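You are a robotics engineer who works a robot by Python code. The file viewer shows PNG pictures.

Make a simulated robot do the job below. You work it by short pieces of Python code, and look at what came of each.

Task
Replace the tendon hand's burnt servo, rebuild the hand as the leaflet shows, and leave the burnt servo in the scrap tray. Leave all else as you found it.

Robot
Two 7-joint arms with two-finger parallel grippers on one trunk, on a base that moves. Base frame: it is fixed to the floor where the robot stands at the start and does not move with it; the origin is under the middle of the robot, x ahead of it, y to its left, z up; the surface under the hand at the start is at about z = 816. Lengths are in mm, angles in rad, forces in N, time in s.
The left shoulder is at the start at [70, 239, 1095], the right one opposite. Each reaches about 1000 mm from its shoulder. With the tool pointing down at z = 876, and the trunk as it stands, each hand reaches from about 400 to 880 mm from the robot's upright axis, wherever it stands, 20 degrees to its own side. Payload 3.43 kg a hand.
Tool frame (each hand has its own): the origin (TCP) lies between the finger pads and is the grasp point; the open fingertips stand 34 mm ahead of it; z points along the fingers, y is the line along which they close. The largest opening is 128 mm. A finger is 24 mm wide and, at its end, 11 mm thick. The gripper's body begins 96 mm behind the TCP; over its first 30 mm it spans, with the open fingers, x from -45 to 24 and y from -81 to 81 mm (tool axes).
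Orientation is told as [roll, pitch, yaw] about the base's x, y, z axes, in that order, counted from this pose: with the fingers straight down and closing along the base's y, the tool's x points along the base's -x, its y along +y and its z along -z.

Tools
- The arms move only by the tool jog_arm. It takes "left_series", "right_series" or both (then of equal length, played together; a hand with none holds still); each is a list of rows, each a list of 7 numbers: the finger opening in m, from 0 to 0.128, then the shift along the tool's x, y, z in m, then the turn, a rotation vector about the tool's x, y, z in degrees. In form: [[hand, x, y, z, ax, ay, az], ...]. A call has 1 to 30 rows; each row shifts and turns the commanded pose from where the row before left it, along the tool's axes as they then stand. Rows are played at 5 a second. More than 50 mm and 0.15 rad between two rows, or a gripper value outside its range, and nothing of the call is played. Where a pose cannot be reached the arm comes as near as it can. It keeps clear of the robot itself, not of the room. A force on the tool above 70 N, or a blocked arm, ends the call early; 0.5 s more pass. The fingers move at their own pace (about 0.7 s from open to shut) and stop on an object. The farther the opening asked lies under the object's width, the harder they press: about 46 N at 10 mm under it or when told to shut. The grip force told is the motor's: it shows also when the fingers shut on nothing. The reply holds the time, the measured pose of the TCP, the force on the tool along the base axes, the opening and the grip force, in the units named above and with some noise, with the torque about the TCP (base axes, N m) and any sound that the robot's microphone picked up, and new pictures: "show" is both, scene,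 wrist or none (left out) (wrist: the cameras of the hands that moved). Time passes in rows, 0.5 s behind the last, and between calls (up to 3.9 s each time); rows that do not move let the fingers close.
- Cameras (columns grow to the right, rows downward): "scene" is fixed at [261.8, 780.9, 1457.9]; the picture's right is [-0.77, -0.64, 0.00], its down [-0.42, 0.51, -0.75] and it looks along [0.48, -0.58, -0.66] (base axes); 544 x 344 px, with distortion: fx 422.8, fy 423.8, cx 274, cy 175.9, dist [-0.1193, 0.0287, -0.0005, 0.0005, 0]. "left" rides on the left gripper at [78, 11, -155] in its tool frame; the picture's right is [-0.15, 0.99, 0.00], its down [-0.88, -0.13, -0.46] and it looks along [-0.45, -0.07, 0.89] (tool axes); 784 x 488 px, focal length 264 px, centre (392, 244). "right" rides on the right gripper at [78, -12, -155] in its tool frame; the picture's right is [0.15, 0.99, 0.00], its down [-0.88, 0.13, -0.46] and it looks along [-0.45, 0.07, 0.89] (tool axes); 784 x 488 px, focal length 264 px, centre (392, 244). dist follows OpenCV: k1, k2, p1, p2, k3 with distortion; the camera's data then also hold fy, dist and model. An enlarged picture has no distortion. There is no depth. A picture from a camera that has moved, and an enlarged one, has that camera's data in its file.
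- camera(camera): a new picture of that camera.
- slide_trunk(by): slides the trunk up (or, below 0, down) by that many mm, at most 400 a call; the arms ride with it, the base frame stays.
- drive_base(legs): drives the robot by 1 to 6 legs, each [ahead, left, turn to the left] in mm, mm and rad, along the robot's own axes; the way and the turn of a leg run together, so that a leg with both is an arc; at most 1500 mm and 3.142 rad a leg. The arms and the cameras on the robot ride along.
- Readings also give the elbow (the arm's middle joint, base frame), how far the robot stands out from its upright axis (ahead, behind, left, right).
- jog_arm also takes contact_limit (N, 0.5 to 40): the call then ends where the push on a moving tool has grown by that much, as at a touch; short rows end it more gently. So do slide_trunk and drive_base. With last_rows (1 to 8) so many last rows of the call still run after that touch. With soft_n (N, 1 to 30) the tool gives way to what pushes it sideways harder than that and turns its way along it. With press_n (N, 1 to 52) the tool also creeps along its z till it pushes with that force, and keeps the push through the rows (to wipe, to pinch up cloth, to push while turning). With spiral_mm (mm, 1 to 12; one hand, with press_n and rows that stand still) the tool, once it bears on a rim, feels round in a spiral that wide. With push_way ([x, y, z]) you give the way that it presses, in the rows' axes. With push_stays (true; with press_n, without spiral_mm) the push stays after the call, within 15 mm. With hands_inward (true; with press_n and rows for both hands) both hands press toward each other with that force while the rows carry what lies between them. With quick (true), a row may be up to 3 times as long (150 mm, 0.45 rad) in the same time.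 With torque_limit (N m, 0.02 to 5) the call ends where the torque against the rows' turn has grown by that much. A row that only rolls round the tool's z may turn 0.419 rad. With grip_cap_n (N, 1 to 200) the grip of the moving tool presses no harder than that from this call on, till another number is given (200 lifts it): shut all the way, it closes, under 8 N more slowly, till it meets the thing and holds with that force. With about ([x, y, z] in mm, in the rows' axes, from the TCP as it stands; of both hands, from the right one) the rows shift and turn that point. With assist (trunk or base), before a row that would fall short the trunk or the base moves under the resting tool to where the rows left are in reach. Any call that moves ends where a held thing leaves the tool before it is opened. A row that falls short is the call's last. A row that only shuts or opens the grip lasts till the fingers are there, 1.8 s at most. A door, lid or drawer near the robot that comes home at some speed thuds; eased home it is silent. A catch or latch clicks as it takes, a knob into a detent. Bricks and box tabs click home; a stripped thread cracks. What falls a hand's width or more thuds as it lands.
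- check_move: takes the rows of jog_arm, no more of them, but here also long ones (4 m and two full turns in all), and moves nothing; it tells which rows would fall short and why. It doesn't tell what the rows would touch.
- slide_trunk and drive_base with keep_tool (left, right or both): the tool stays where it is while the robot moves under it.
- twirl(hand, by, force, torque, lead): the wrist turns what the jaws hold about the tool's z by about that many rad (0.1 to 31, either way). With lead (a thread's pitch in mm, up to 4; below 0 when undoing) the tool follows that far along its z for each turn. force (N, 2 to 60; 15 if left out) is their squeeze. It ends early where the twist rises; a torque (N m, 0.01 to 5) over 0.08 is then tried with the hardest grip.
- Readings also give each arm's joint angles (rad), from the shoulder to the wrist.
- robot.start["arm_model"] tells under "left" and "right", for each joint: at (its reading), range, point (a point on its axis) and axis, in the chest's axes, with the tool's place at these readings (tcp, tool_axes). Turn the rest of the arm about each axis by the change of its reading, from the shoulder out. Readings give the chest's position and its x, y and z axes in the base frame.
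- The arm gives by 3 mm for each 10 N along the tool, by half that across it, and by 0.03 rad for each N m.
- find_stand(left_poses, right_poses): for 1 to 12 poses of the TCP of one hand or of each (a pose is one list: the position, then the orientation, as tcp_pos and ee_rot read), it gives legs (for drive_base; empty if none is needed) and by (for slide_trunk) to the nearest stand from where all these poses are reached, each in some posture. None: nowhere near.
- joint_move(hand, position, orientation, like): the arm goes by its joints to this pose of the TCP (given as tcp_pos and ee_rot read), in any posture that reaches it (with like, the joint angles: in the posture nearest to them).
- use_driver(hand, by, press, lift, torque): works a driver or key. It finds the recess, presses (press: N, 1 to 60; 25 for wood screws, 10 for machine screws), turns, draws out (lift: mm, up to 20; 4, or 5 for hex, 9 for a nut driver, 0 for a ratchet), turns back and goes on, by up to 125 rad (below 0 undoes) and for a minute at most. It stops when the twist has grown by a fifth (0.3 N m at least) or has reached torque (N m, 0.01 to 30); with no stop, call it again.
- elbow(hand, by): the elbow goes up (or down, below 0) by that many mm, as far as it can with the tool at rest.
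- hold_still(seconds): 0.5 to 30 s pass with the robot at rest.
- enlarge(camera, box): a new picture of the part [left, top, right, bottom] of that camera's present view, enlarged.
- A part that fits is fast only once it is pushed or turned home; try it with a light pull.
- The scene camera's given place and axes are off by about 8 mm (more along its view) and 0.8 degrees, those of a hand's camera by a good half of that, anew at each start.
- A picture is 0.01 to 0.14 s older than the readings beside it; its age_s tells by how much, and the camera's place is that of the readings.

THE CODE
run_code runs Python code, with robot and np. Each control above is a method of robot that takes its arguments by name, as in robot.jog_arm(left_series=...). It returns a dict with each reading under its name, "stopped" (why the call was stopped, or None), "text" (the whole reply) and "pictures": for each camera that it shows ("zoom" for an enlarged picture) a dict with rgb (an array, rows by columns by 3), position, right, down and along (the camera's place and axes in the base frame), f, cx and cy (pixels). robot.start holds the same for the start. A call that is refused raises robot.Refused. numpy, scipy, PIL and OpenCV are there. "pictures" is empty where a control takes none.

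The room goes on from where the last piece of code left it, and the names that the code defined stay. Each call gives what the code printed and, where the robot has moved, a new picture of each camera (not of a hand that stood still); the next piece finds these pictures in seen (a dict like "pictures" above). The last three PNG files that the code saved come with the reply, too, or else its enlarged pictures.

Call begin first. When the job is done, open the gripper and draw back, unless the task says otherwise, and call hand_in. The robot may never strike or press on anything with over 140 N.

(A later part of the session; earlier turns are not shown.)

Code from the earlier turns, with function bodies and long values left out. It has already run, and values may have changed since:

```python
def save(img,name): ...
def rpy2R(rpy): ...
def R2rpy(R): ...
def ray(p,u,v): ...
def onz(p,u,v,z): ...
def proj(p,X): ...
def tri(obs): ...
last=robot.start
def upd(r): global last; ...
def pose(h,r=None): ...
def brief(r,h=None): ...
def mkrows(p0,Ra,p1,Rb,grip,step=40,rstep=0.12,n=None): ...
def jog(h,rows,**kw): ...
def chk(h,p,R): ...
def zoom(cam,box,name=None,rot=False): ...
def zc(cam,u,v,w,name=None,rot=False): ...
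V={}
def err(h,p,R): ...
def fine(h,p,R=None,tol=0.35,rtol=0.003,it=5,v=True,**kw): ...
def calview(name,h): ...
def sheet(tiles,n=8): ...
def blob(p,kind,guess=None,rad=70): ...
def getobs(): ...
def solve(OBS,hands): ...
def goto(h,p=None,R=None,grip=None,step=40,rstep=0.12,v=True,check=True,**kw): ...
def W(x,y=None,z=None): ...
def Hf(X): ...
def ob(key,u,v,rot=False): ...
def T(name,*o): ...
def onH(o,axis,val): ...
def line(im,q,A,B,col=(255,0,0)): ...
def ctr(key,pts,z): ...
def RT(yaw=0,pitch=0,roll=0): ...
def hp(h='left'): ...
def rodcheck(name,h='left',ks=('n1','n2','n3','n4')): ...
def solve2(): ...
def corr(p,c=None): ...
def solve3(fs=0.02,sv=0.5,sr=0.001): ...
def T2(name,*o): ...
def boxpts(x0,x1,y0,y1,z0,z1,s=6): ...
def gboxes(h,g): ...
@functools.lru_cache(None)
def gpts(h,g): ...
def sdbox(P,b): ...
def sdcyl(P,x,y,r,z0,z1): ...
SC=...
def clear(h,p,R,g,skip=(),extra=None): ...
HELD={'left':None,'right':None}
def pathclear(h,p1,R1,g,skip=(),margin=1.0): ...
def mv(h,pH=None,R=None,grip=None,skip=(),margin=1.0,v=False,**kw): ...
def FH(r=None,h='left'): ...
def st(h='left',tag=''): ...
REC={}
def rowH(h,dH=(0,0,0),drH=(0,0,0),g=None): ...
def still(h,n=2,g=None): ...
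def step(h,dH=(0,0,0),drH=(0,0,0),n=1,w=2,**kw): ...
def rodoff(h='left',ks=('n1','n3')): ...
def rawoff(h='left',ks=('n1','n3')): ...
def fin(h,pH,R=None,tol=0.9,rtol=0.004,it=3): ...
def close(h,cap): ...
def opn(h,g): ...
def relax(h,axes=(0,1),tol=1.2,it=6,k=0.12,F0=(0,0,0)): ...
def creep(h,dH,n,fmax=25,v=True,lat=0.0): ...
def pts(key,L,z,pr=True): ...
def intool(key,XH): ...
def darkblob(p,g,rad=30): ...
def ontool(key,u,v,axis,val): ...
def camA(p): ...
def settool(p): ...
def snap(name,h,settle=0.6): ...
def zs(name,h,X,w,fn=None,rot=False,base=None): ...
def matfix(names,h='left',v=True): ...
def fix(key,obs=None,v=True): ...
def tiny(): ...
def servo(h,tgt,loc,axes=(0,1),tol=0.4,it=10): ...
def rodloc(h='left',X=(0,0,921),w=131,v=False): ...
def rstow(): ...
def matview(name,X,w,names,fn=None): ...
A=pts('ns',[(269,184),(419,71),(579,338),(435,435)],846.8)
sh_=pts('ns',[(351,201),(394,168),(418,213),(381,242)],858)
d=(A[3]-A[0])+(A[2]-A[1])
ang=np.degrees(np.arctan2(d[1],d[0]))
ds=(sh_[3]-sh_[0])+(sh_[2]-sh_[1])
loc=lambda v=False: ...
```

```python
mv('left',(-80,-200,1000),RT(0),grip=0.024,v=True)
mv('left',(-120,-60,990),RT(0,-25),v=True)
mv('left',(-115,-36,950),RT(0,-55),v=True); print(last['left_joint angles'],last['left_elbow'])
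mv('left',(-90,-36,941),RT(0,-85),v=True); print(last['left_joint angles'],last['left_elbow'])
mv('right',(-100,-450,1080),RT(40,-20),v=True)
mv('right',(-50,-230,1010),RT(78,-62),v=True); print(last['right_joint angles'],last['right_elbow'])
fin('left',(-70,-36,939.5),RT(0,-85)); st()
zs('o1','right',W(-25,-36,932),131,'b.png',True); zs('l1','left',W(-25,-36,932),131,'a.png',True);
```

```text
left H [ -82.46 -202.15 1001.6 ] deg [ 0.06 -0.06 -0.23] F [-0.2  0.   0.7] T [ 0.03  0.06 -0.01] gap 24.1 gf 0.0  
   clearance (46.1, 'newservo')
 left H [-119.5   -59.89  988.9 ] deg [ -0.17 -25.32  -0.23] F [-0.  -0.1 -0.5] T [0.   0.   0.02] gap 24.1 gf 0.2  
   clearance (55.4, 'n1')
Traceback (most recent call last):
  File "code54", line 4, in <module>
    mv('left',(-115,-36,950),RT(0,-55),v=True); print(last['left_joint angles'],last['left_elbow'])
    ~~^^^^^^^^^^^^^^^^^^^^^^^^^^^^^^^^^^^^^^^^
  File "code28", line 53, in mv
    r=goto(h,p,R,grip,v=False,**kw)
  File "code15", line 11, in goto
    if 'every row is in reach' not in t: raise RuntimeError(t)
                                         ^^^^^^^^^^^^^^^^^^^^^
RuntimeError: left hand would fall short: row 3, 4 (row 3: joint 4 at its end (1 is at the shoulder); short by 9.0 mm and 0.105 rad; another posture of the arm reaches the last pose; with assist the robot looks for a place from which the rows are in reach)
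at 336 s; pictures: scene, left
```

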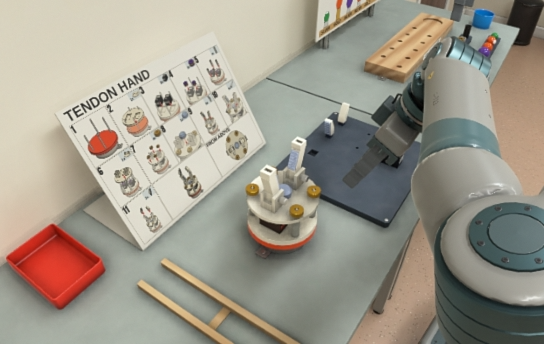

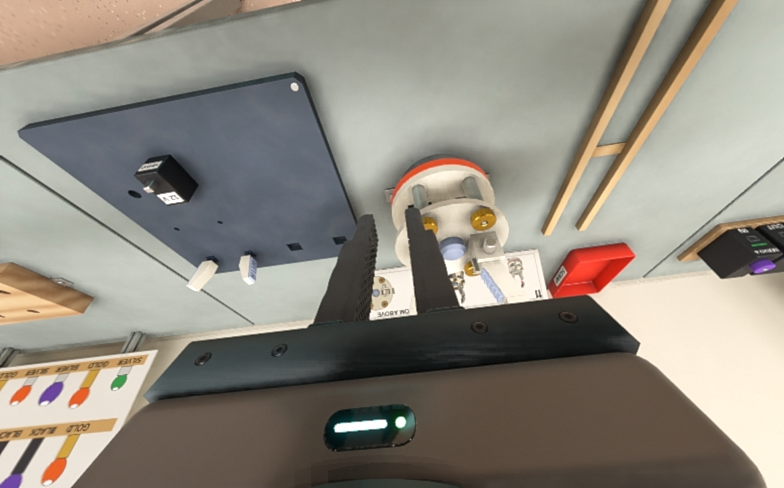

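```python
r=upd(robot.slide_trunk(by=90,keep_tool='left')); st(); print(r['chest position'])
mv('left',(-110,-36,950),RT(0,-55),v=True); print(last['left_joint angles'],last['left_elbow'])
mv('left',(-90,-36,941),RT(0,-85),v=True); print(last['left_joint angles'],last['left_elbow'])
mv('right',(-100,-450,1080),RT(40,-20),v=True)
mv('right',(-50,-230,1010),RT(78,-62),v=True); print(last['right_joint angles'],last['right_elbow'])
fin('left',(-70,-36,939.5),RT(0,-85)); st()
zs('o1','right',W(-25,-36,932),131,'b.png',True); zs('l1','left',W(-25,-36,932),131,'a.png',True);
```

```text
left H [-119.09  -59.83  988.5 ] deg [ -0.17 -25.32  -0.23] F [-0.1  0.3 -0.1] T [-0.01  0.   -0.02] gap 24.1 gf 0.1  
[23.8, -98.1, 1381.8]
 left H [-109.84  -36.94  949.8 ] deg [ -0.23 -54.89   0.17] F [-0.2  0.9  0.2] T [ 0.01 -0.   -0.03] gap 24.1 gf 0.1  
   clearance (23.4, 'n1')
[0.463, 1.222, -1.374, 2.3, -0.346, -1.159, 1.731] [174.6, 532.0, 1228.0]
 left H [-90.19 -35.42 941.2 ] deg [  3.5  -85.08  -3.32] F [0.6 0.1 0. ] T [-0.02  0.01  0.  ] gap 24.1 gf 0.0  
   clearance (4.5, 'n1')
[0.295, 1.065, -1.395, 1.995, -1.114, -1.286, 2.101] [164.8, 499.4, 1160.7]
 right H [-101.01 -448.73 1082.1 ] deg [ -0.11 -19.77  39.88] F [ 0.3 -0.   0.2] T [-0.02  0.01  0.02] gap 127.9 gf 0.1  
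   clearance (190.3, 'newservo')
 right H [ -48.67 -231.71 1008.  ] deg [  0.06 -62.28  78.15] F [ 0.6 -0.2  0.5] T [-0.01  0.01  0.01] gap 127.9 gf 0.0  
   clearance (66.0, 'othergrip')
[1.346, 0.26, -1.993, 1.632, 0.77, -0.033, 0.534] [500.0, -417.1, 1274.8]
 left H [-69.3  -35.63 940.3 ] deg [  1.55 -84.8   -1.83] F [ 0.4  0.3 -0.2] T [-0.01 -0.01 -0.02] gap 24.1 gf 0.1
at 350 s; pictures: scene, right, left, b.png, a.png
```

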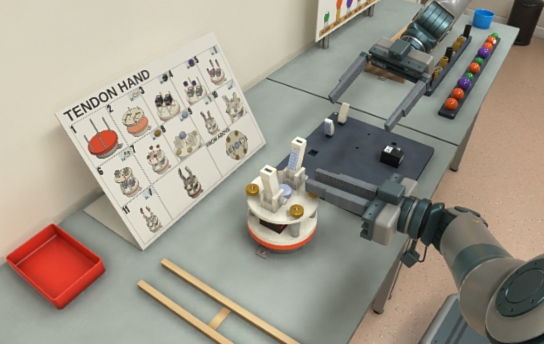

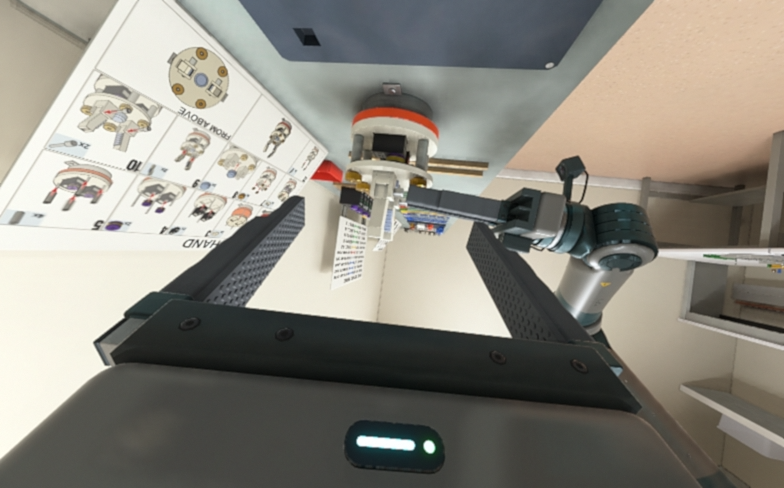

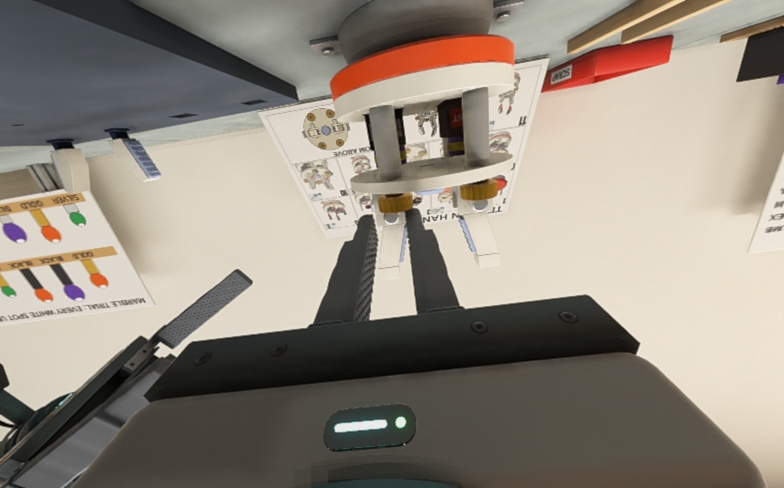

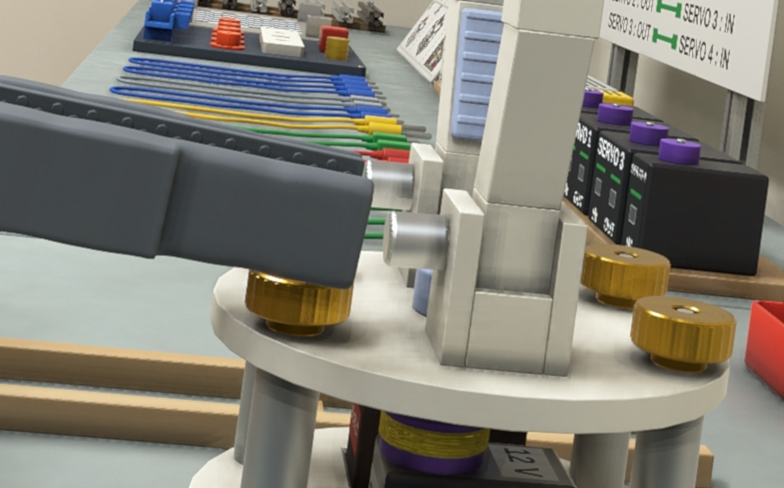

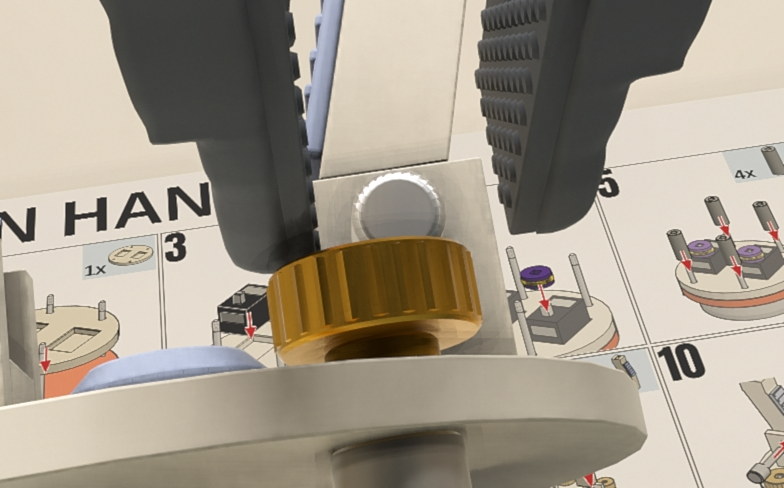

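```python
def unr(u,v): return np.array([784-u,488-v],float)
fix('l1',[(W(-15.3,-21,943.2),unr(314,180)),(W(-15.3,-51,943.2),unr(481,158))])
print('head',onH(('l1',400,208,1),0,-28.7))
mv('left',(-53,-36,939.8),RT(0,-85),margin=0,skip=('pinR',),contact_limit=3); step('left'); st()
zs('o1','right',W(-25,-36,932),131,'b.png',True); zs('l1','left',W(-25,-36,932),131,'a.png',True);
```

```text
fix l1 2 rms 0.95 true tcp [-90.03 -32.86 933.86] deg [  1.32 -84.64  -1.88]
head [-28.7   -34.328 932.961]
 left H [-54.12 -35.56 939.9 ] deg [ -3.61 -84.97   3.78] F [ 0.1 -0.2 -0.2] T [ 0.02  0.02 -0.02] gap 24.1 gf 0.2
at 352 s; pictures: scene, left, b.png, a.png
```

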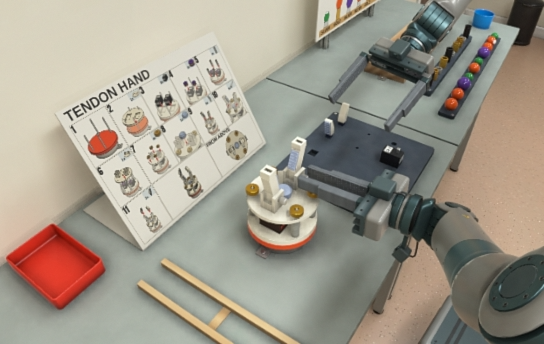

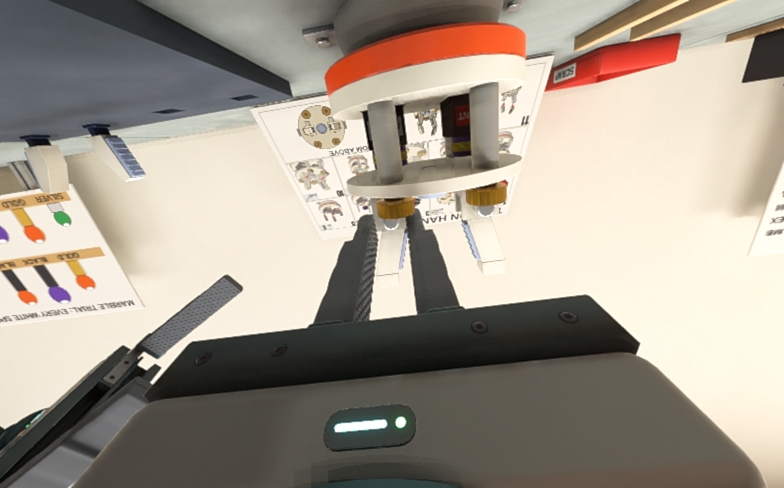

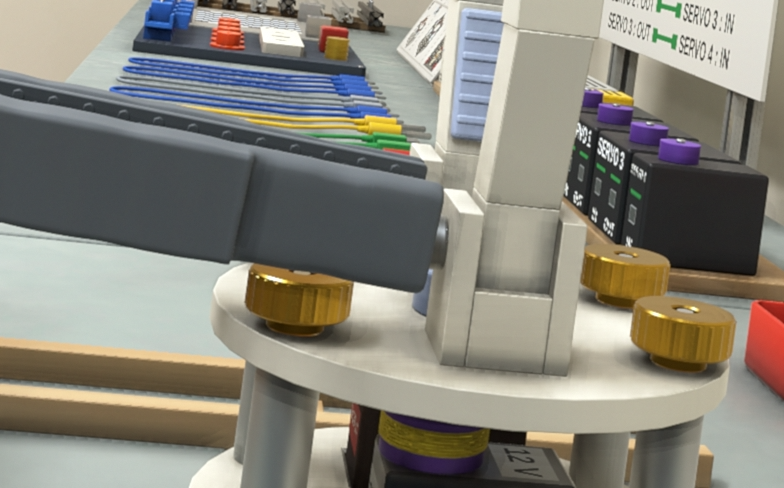

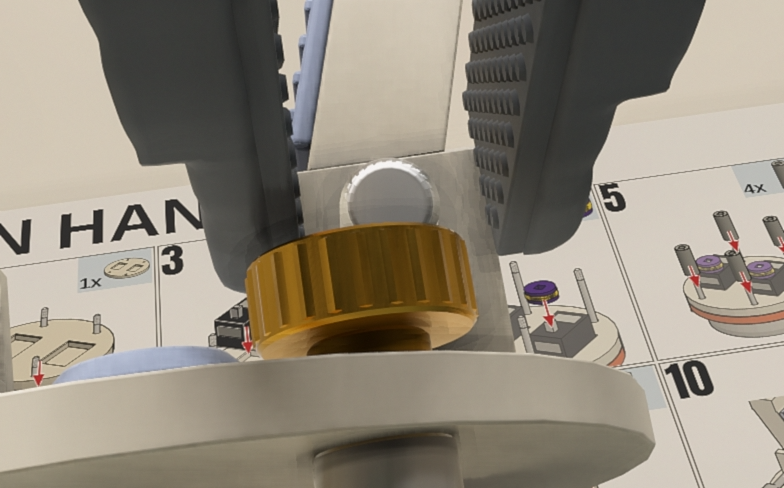

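```python
step('left',(2,0,0),contact_limit=3); st()
close('left',45); st(); relax('left',(0,1,2),tol=1.5,k=0.25)
REC['pinR_home']=pose('left')
zs('pinR_o','right',W(-25,-36,932),131,'b.png',True); zs('pinR_g','left',W(-25,-36,932),131)
creep('left',(-2,0,0),10,fmax=22,lat=0.15)
zs('o1','right',W(-25,-36,932),131,'c.png',True);
```

```text
left H [-51.54 -36.92 940.1 ] deg [ -3.5  -85.08   3.72] F [-0.1  0.5  0.6] T [-0.   -0.01  0.01] gap 24.1 gf 0.0  
 left H [-50.95 -35.07 939.9 ] deg [ -0.97 -85.03   1.03] F [-0.6  2.2  0.2] T [0.   0.1  0.04] gap 11.7 gf 46.1  
relaxed 2 left H [-52.15 -35.05 940.  ] deg [ -1.49 -85.2    1.26] F [-0.1 -0.6 -0.2] T [ 0.01 -0.01 -0.03] gap 11.7 gf 46.2  
[-53.48 -35.22 939.2 ] [ 0.1 -0.7  0.2] 11.7  
[-56.72 -35.49 939.8 ] [-0.1 -0.6  0.1] 11.7  
[-58.26 -34.83 940.9 ] [-0.4  0.1 -0. ] 11.7  
[-59.3  -36.14 940.3 ] [0.3 1.2 0.3] 11.7  
[-60.83 -36.38 939.4 ] [ 0.5  2.  -0.4] 11.7  
[-63.59 -36.81 939.7 ] [ 0.8  2.4 -0.3] 11.7  
[-64.97 -35.56 939.2 ] [0.4 1.  0.2] 11.7  
[-68.07 -34.44 939.9 ] [-0.1 -1.  -0.1] 11.7  
[-70.18 -35.34 940.9 ] [ 0.3 -2.4  0.4] 11.7  
[-72.66 -33.07 940.3 ] [ 0.8 -2.5  0.2] 11.7
at 366 s; pictures: scene, left, b.png, c.png
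```

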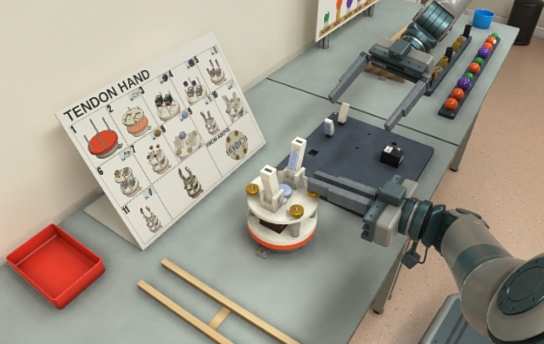

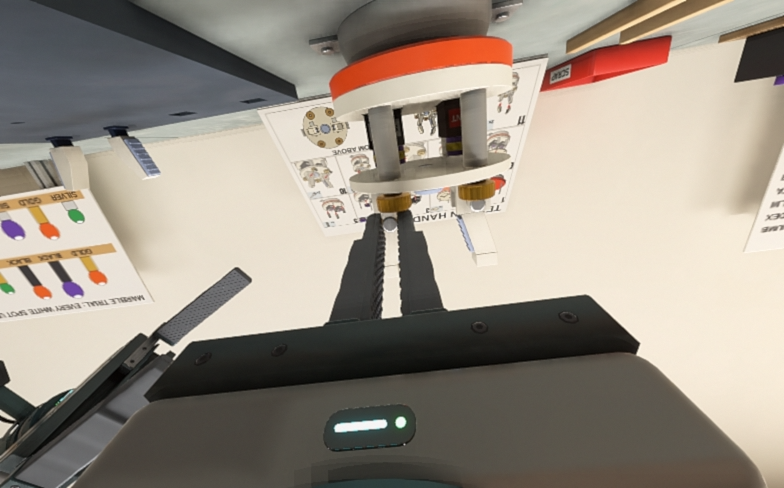

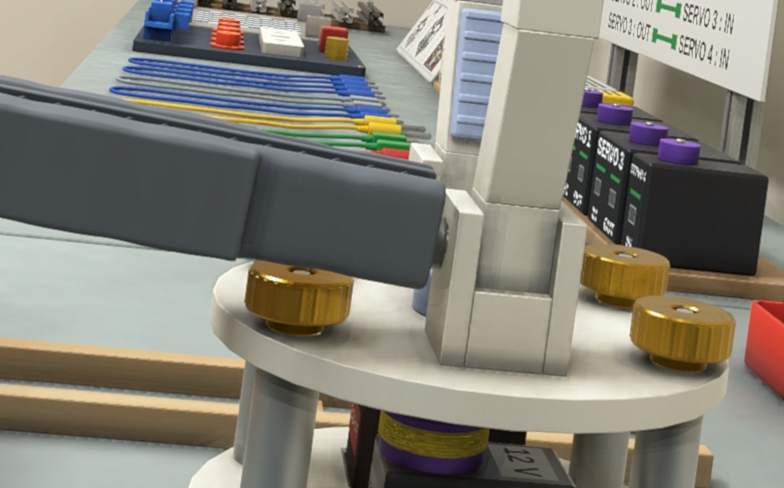

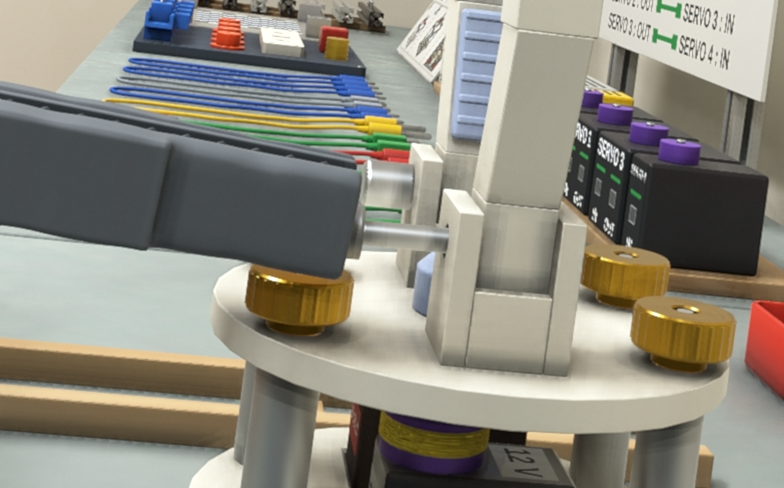

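```python
creep('left',(-2,0,0),8,fmax=10,lat=0.15)
zs('pinR_out','right',W(-25,-36,932),131,'a.png',True)
step('left',(-12,0,15),w=3); del SC['pinR']
zs('pinR_in','left',W(-30,-36,940),131,'b.png',True);
```

```text
[-73.39 -34.31 939.6 ] [ 0.5 -1.4  0.8] 11.7  
[-77.2  -34.22 939.1 ] [ 0.4 -0.4 -0.1] 11.7  
[-78.48 -36.   939.8 ] [ 0.4 -0.1  0.8] 11.7  
[-80.55 -36.5  939.8 ] [-0.3 -0.1  0. ] 11.7  
[-82.15 -35.43 939.2 ] [-0.1 -0.1  0.2] 11.7  
[-84.53 -36.19 939.9 ] [-0.3 -0.   0.2] 11.7  
[-86.41 -34.9  939.7 ] [-0.1  0.2  0.4] 11.7  
[-89.39 -35.5  941.2 ] [ 0.1 -0.2  0.1] 11.7
at 372 s; pictures: scene, left, a.png, b.png
```

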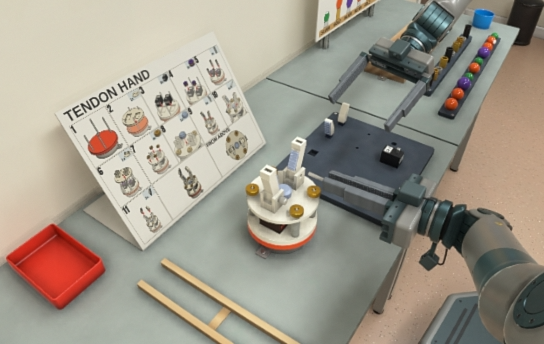

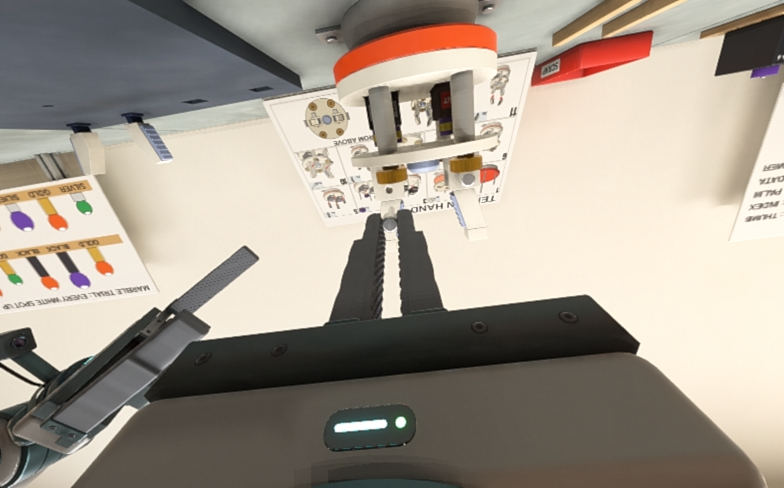

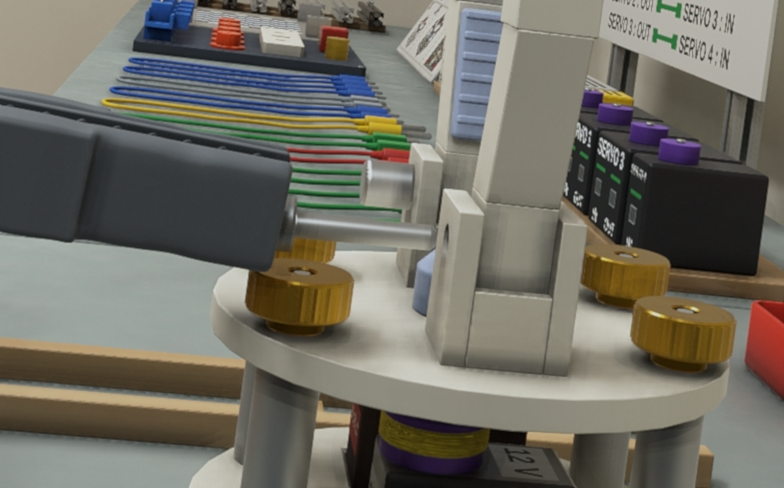

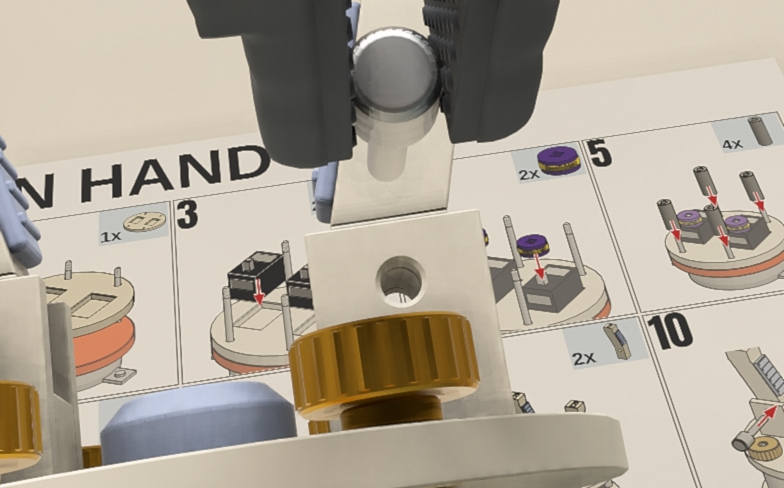

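```python
a=ontool('pinR_in',*unr(394,68),2,24); b=ontool('pinR_in',*unr(386,163),2,69.5); print(a,b,np.degrees(np.arctan2((b-a)[:2],(b-a)[2])))
fix('pinR_in',[(W(-15.3,-21,943.2),unr(304,234)),(W(-15.3,-51,943.2),unr(479,209))]); print('hole',onH(('pinR_in',400,281,1),0,-15.3))
PIN_T={'R':(a,b)}
HELD['left']=boxpts(-4,10,-6,6,20,72)
def rB(): mv('right',(-100,-450,1080),RT(40,-20)); mv('right',(-50,-230,1010),RT(78,-62))
def rBaway(): mv('right',(-100,-450,1080),RT(40,-20)); mv('right',(-100,-700,1130),RT(0,0))
rBaway()
mv('left',(-115,-50,965),RT(0,-55),v=True)
mv('left',(-100,-160,990),RT(0,-20),v=True)
r=upd(robot.slide_trunk(by=-90,keep_tool='left'))
mv('left',(-30,-330,970),RT(0,5),v=True)
mv('left',(-5,-394,905),RT(0,5),v=True); print(last['left_joint angles'])
matview('ph',(-10,-396,817),131,['pin1','pin2','padh'],'a.png');
```

```text
[ 3.964 -0.101 24.   ] [ 0.529  0.276 69.5  ] [-4.318  0.474]
fix pinR_in 2 rms 0.22 true tcp [-106.41  -35.31  953.86] deg [ -1.49 -85.22   1.3 ]
hole [-15.3   -35.787 933.265]
Traceback (most recent call last):
  File "code59", line 9, in <module>
    mv('left',(-115,-50,965),RT(0,-55),v=True)
    ~~^^^^^^^^^^^^^^^^^^^^^^^^^^^^^^^^^^^^^^^^
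  File "code28", line 52, in mv
    w=pathclear(h,p,R,g,skip,margin)
  File "code28", line 47, in pathclear
    if worst[0]<margin: raise RuntimeError('clearance %s'%(worst,))
                        ^^^^^^^^^^^^^^^^^^^^^^^^^^^^^^^^^^^^^^^^^^^
RuntimeError: clearance (0.7, 'n1')
at 377 s; pictures: scene, right
```

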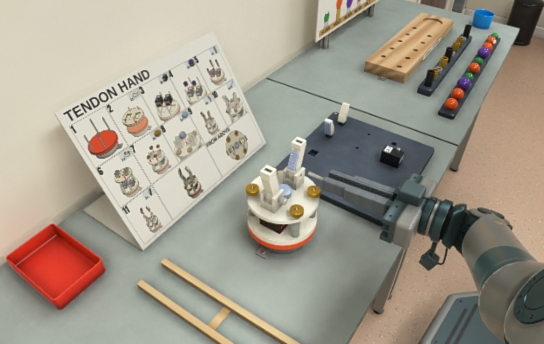

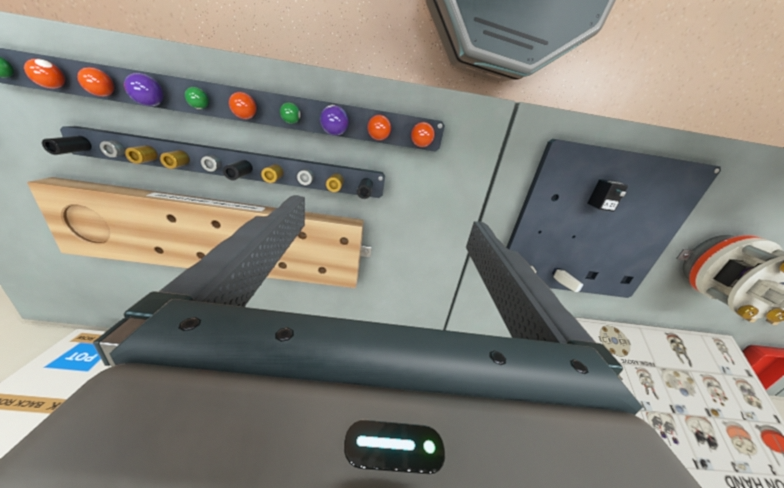

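```python
mv('left',(-110,-45,985),RT(0,-80),v=True)
mv('left',(-105,-70,990),RT(0,-50),v=True)
mv('left',(-90,-170,990),RT(0,-15),v=True)
r=upd(robot.slide_trunk(by=-90,keep_tool='left'))
mv('left',(-30,-330,970),RT(0,4.5),v=True)
mv('left',(-4,-394,900),RT(0,4.5),v=True); fin('left',(-4,-394,894),RT(0,4.5)); print(last['left_joint angles'])
def tiploc(names,t,v=False):
    matfix(names,v=v); p=V['mf']
    if p['nobs']<2: raise RuntimeError('mat holes not seen')
    return Hf(p['tcp']+p['R']@np.array(t,float))
loc=lambda v=False: tiploc(['pin2','padh'],(0.5,0.2,70),v)
print(loc(True)); servo('left',(-10,-396,822),loc); print(loc(True))
matview('ph',(-10,-396,817),131,['pin2','padh'],'a.png');
```

```text
left H [-109.57  -43.2   986.6 ] deg [ -1.2  -79.87   1.15] F [-0.7  0.3 -0.6] T [-0.01  0.03  0.01] gap 11.7 gf 45.8  
   clearance (21.8, 'clevR')
 left H [-105.55  -72.96  988.9 ] deg [  0.52 -50.19  -0.11] F [ 1.  -0.1  0.3] T [ 0.02 -0.01  0.  ] gap 11.7 gf 45.8  
   clearance (25.6, 'n1')
 left H [ -89.15 -170.01  988.9 ] deg [ -0.06 -14.67  -0.06] F [-1.   0.1 -0.1] T [-0.   -0.03 -0.02] gap 11.7 gf 45.5  
   clearance (38.4, 'n1')
 left H [ -29.73 -328.51  966.7 ] deg [ 0.06  4.13 -0.06] F [-0.3  0.  -0.6] T [ 0.02 -0.01 -0.01] gap 11.7 gf 46.1  
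   clearance (44.7, 'newservo')
 left H [  -5.23 -395.22  903.1 ] deg [-0.11  4.58 -0.06] F [-0.1  0.1  0.1] T [ 0.03  0.01 -0.02] gap 11.7 gf 46.1  
   clearance (11.9, 'mat')
[1.136, 0.257, -1.318, 1.429, 1.208, -1.66, 1.21]
fix mf 2 rms 0.02 true tcp [  -4.68 -395.91  894.52] deg [-0.17  4.53 -0.08]
[ -10.705 -395.911  824.778]
servo 2 [ 0.38 -0.09 -0.  ]
fix mf 2 rms 0.01 true tcp [  -4.21 -395.92  895.69] deg [-0.15  4.65  0.  ]
[ -10.376 -395.91   825.957]
fix mf 2 rms 0.01 true tcp [  -4.2  -395.92  895.69] deg [-0.15  4.65  0.  ]
at 392 s; pictures: scene, right, left, a.png
```

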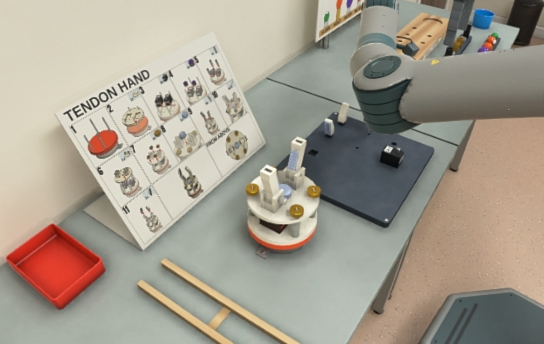

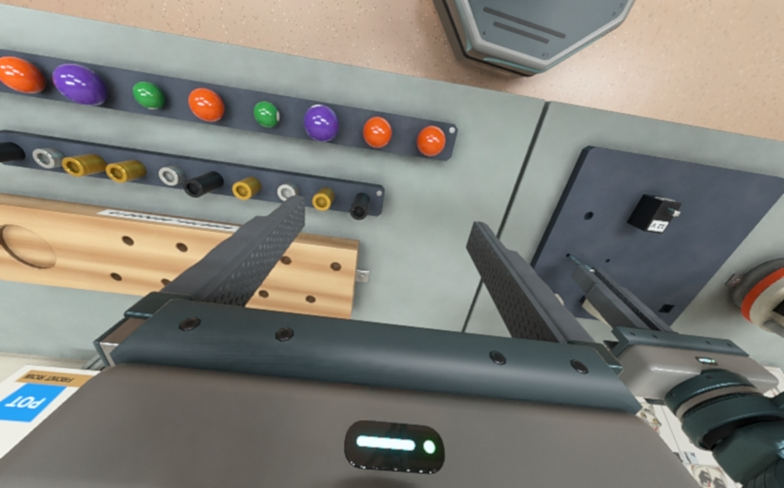

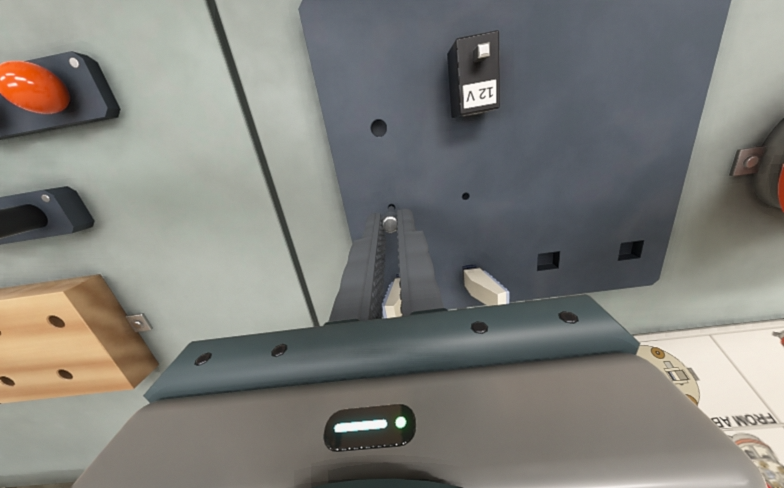

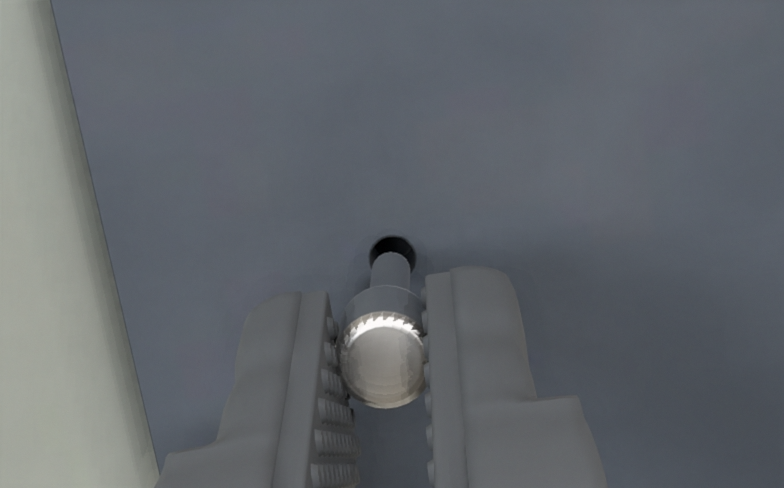

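```python
step('left',(0,0,-6)); servo('left',(-10,-396,822),loc); print(loc(True))
creep('left',(0,0,-1.5),14,fmax=2.5,lat=0.2); print(loc(True))
matview('ph',(-10,-396,817),131,['pin2','padh'],'a.png');
```

```text
servo 0 [ 0.18 -0.25  0.  ]
fix mf 2 rms 0.02 true tcp [  -4.43 -396.19  888.18] deg [0.2  4.3  0.16]
[ -10.178 -395.756  818.42 ]
[  -3.74 -395.37  886.6 ] [0.  0.  0.1] 11.7  
[  -2.56 -394.68  886.5 ] [ 0.1 -0.2 -0.1] 11.7  
[  -4.13 -394.32  884.2 ] [ 0.1 -0.1 -0.5] 11.7  
[  -3.13 -394.33  881.7 ] [ 0.3 -0.3 -0.4] 11.7  
[  -3.97 -393.74  879.8 ] [-0.2 -0.1 -0.2] 11.7  
[  -3.63 -393.27  879.6 ] [-0.  -0.3 -0.4] 11.7  
[  -3.21 -394.12  878.3 ] [-0.7 -0.1 -0.2] 11.7  
[  -3.76 -393.56  876.3 ] [-0.1 -0.1 -0.5] 11.7  
[  -2.8  -394.06  873.6 ] [-0.7  0.1  0.4] 11.7  
[  -1.72 -395.27  872.9 ] [-1.6  0.2  0.9] 11.7  
[  -1.83 -395.36  872.9 ] [-1.8  0.8  3.6] 11.7  
fix mf 2 rms 0.01 true tcp [  -3.19 -396.34  872.83] deg [0.39 4.42 0.01]
[  -9.079 -395.67   803.084]
fix mf 2 rms 0.01 true tcp [  -3.19 -396.34  872.83] deg [0.39 4.42 0.01]
at 400 s; pictures: scene, left, a.png
```

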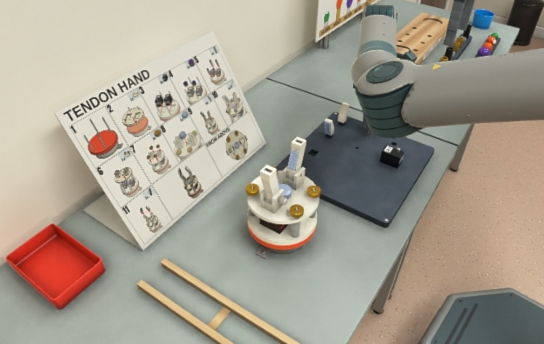

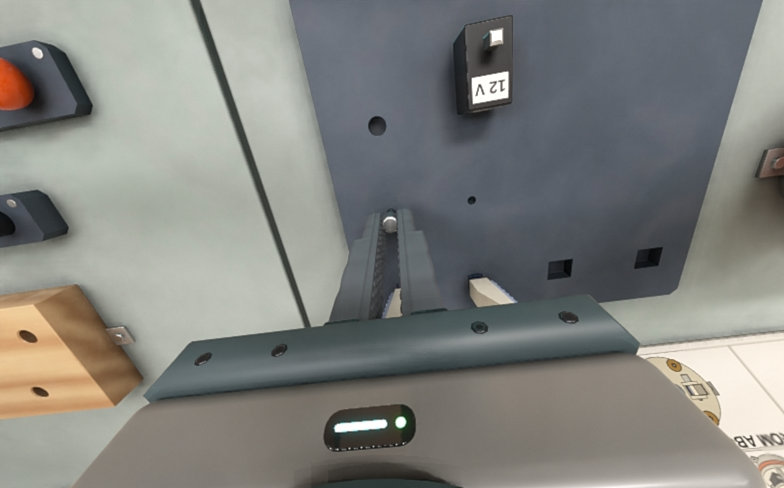

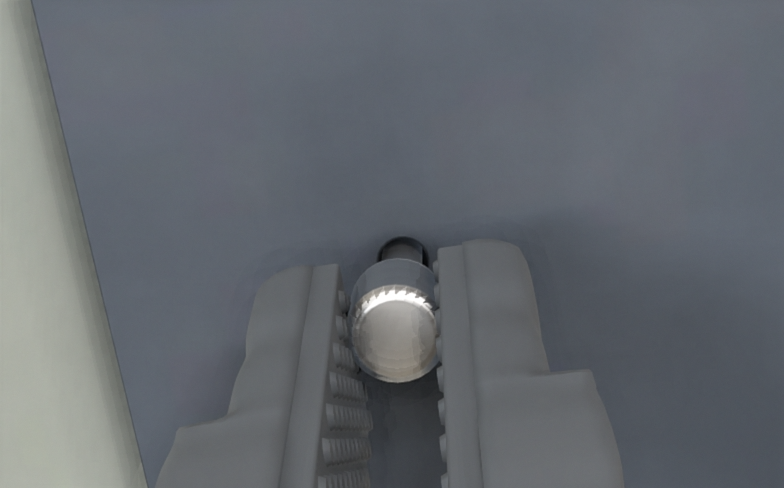

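```python
relax('left',(0,1,2),tol=1.0,k=0.3); REC['pinR_park']=(pose('left'),matfix(['pin2','padh']))
opn('left',0.026); HELD['left']=None; step('left',w=3)
matview('pinR_parked',(-10,-396,830),131,['pin2','padh'],'a.png')
step('left',(0,0,70),n=2); SC['pinRp']=('c',(-10,-396,10,816,851))
def tohoriz(y):
    mv('left',(-70,-200,1000),RT(0,-10))
    upd(robot.slide_trunk(by=1384-last['chest position'][2],keep_tool='left'))
    mv('left',(-105,-70,990),RT(0,-50))
    mv('left',(-110,y,985),RT(0,-80))
    mv('left',(-105,y,953),RT(0,-85),v=True); print(last['left_joint angles'])
def fromhoriz():
    mv('left',(-110,hp()[0][1],990),RT(0,-80))
    mv('left',(-105,-70,992),RT(0,-50))
    mv('left',(-90,-170,992),RT(0,-15))
    upd(robot.slide_trunk(by=1294-last['chest position'][2],keep_tool='left'))
tohoriz(36)
mv('left',(-75,36,940),RT(0,-85),v=True); fin('left',(-70,36,940),RT(0,-85))
mv('left',(-54,36,940),RT(0,-85),margin=0,skip=('pinL',),contact_limit=3); fin('left',(-52.5,36,940),RT(0,-85)); st()
zs('l1','left',W(-25,36,932),131,'b.png',True); zs('o1','scene',W(-25,30,930),91,'c.png');
```

```text
relaxed 1 left H [  -4.18 -394.72  872.4 ] deg [ 0.29  4.18 -0.06] F [-0.2  0.   0.7] T [ 0.02 -0.04  0.02] gap 11.7 gf 45.5  
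fix mf 2 rms 0.01 true tcp [  -4.26 -396.46  874.35] deg [0.24 4.37 0.03]
fix mf 2 rms 0.01 true tcp [  -4.  -396.6  874.3] deg [0.31 4.43 0.04]
 left H [-105.54   38.21  955.2 ] deg [ -0.34 -84.97   0.23] F [1.2 1.4 0. ] T [-0.   -0.02 -0.01] gap 26.3 gf 0.2  
   clearance (21.2, 'n2')
[0.318, 1.223, -1.477, 1.986, -1.168, -1.274, 2.295]
 left H [-72.74  32.57 939.6 ] deg [  0.06 -84.97  -0.17] F [-0.5  0.2 -0.3] T [-0.   -0.03  0.  ] gap 26.3 gf 0.1  
   clearance (4.4, 'n2')
 left H [-53.07  36.2  940.2 ] deg [ -0.4  -84.86   0.29] F [-0.  -0.1 -0.3] T [0.   0.03 0.02] gap 26.3 gf 0.1
at 418 s; pictures: scene, right, left, a.png, b.png, c.png
```

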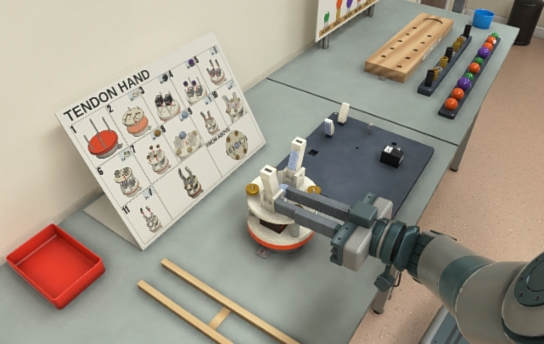

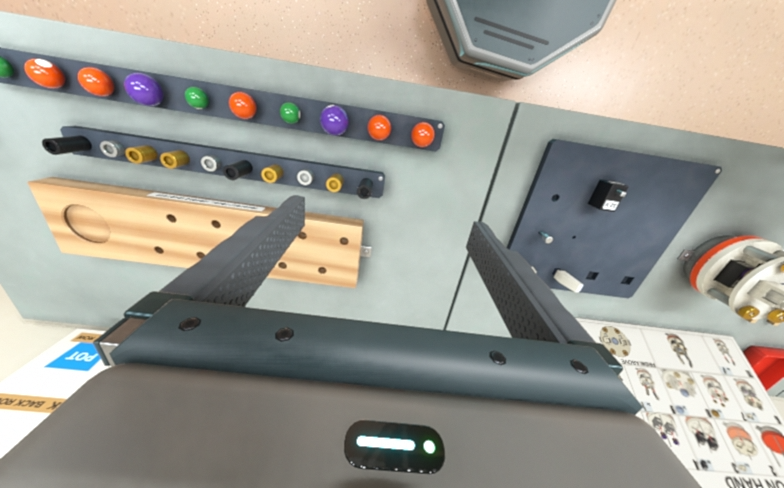

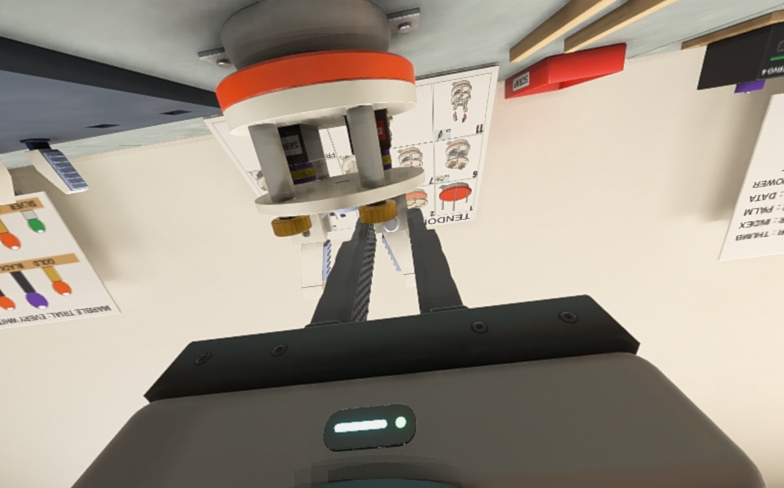

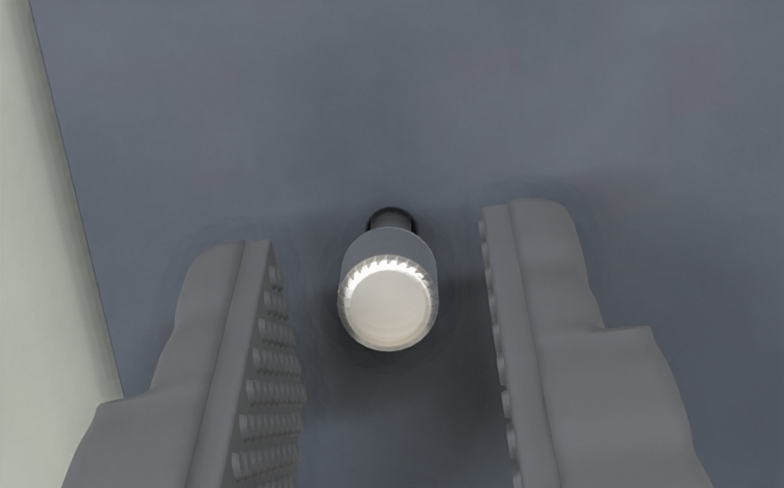

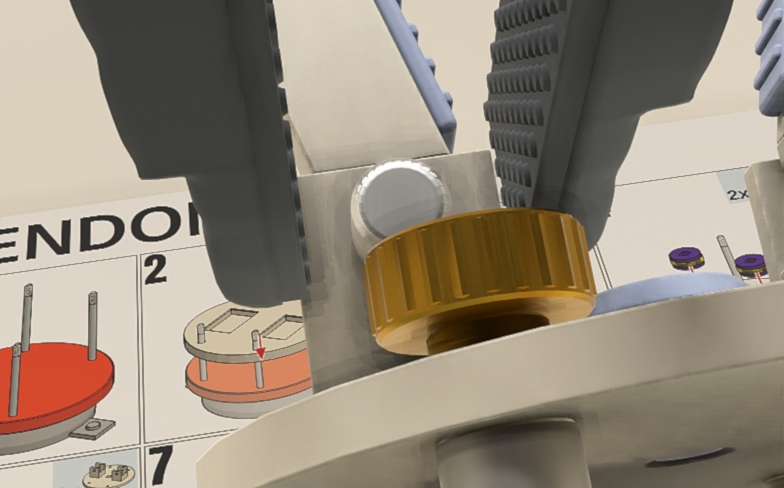

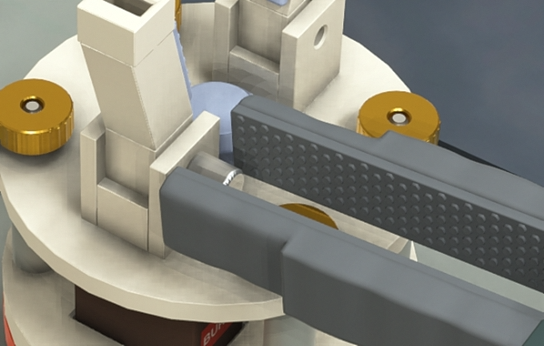

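```python
step('left',(1,0,0),contact_limit=3)
close('left',45); relax('left',(0,1,2),tol=1.5,k=0.25)
REC['pinL_home']=pose('left'); zs('pinL_g','left',W(-25,36,932),131)
creep('left',(-3,0,0),13,fmax=10,lat=0.2)
step('left',(-10,0,15),w=3); del SC['pinL']
zs('pinL_in','left',W(-30,36,940),131,'b.png',True);
```

```text
relaxed 0 left H [-52.68  36.16 940.3 ] deg [ -0.52 -84.74   0.46] F [-0.9  0.1 -0.1] T [-0.03  0.03  0.02] gap 11.4 gf 46.2  
[-53.72  36.77 939.6 ] [0.3 1.3 0.5] 11.4  
[-56.66  36.57 939.1 ] [0.3 2.3 0. ] 11.4  
[-58.84  35.88 940.1 ] [1.3 2.6 0.8] 11.4  
[-63.31  35.33 940.1 ] [0.1 0.8 0.2] 11.4  
[-64.47  36.86 939.6 ] [0. 0. 0.] 11.4  
[-68.13  37.43 940.3 ] [-0.  -0.5 -0.1] 11.4  
[-71.75  37.39 940.  ] [-0.5 -0.2  0.2] 11.4  
[-75.22  36.84 939.7 ] [ 0.2 -0.9  0.5] 11.4  
[-77.37  36.46 939.6 ] [ 0.5 -0.1  1.8] 11.4  
[-80.81  35.3  938.6 ] [0.6 0.1 1.3] 11.4  
[-83.75  36.   938.1 ] [0.4 0.1 1.9] 11.4  
[-86.71  38.51 937.7 ] [-0.3 -0.2  0. ] 11.4  
[-90.23  36.55 938.9 ] [-0.2  0.4  0. ] 11.4
at 432 s; pictures: scene, left, b.png
```

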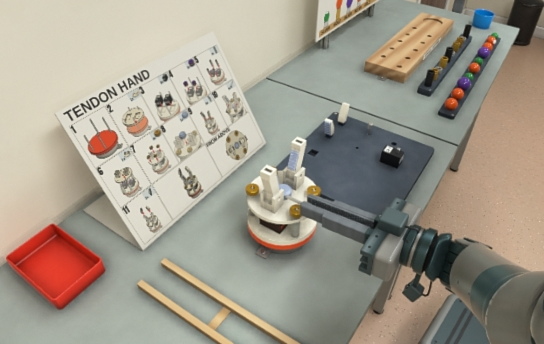

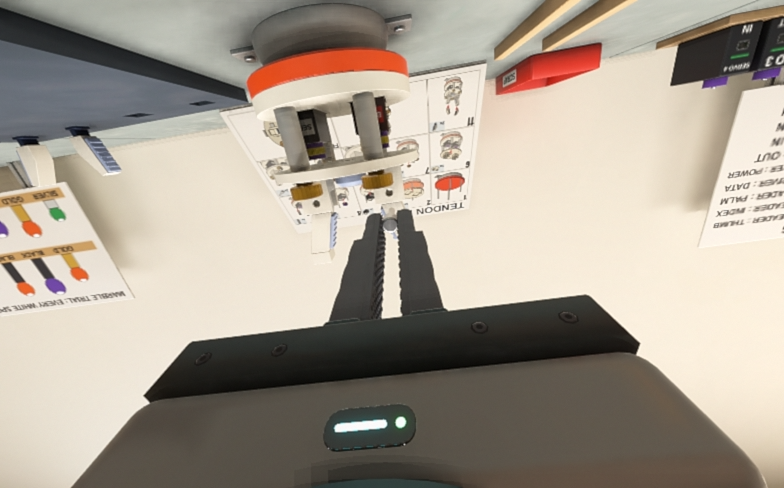

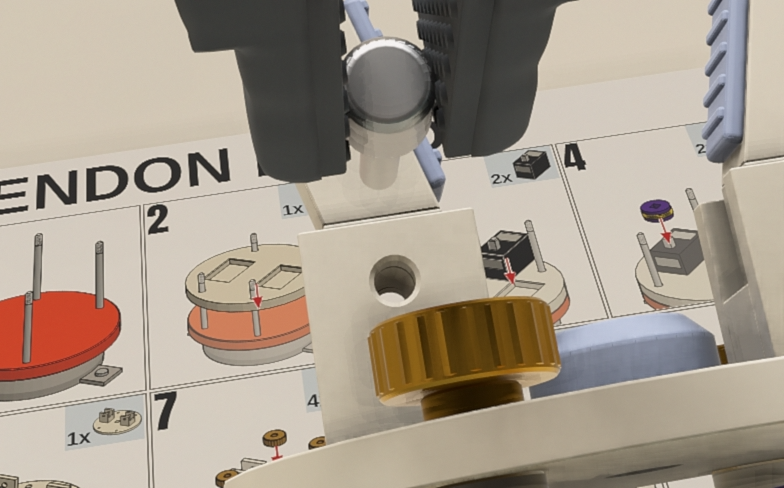

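```python
a=ontool('pinL_in',*unr(388,79),2,24); b=ontool('pinL_in',*unr(378,172),2,69.5); ang=np.degrees(np.arctan2((b-a)[:2],(b-a)[2])); print(a,b,ang)
HELD['left']=boxpts(-4,10,-6,6,20,72)
fromhoriz()
Rp=RT(0,-ang[0])
mv('left',(-30,-300,970),Rp)
mv('left',(-4,-324,900),Rp,v=True); fin('left',(-4,-324,894),Rp)
loc=lambda v=False: tiploc(['padh','sq1','sq2'],b+[0,0,0.5],v)
print(loc(True)); servo('left',(-10,-326,822),loc); 
step('left',(0,0,819.5-loc()[2])); servo('left',(-10,-326,822),loc); print(loc(True))
matview('ph',(-10,-326,817),131,['padh','sq1','sq2'],'a.png');
creep('left',(0,0,-1.5),14,fmax=2.5,lat=0.2); print(loc(True))
matview('ph',(-10,-326,817),131,['padh','sq1','sq2'],'b.png');
```

```text
[ 3.557 -0.171 24.   ] [-0.401  0.426 69.5  ] [-4.972  0.752]
 left H [  -4.23 -324.86  897.4 ] deg [ 0.17  4.7  -0.23] F [ 0.1  0.1 -0.4] T [-0.   -0.01 -0.03] gap 11.4 gf 46.4  
   clearance (11.9, 'mat')
fix mf 3 rms 1.13 true tcp [  -4.83 -322.46  895.2 ] deg [-1.01  5.07 -0.3 ]
[ -10.618 -323.239  825.442]
servo 9 [-0.07 -0.79 -0.  ]
servo 4 [0.01 0.32 0.  ]
fix mf 2 rms 0.02 true tcp [  -4.46 -326.84  890.52] deg [0.11 4.87 0.5 ]
[ -10.016 -326.319  820.736]
fix mf 2 rms 0.02 true tcp [  -4.46 -326.84  890.51] deg [0.11 4.87 0.5 ]
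[  -2.53 -326.94  888.  ] [-0.1  0.2  1.2] 11.4  
[  -2.97 -327.3   888.  ] [0.4 0.4 3. ] 11.4  
fix mf 3 rms 1.14 true tcp [  -3.24 -326.27  888.28] deg [-0.89  5.   -0.62]
[  -8.946 -326.876  818.514]
fix mf 3 rms 1.14 true tcp [  -3.24 -326.27  888.28] deg [-0.89  5.   -0.62]
at 456 s; pictures: scene, right, left, a.png, b.png
```

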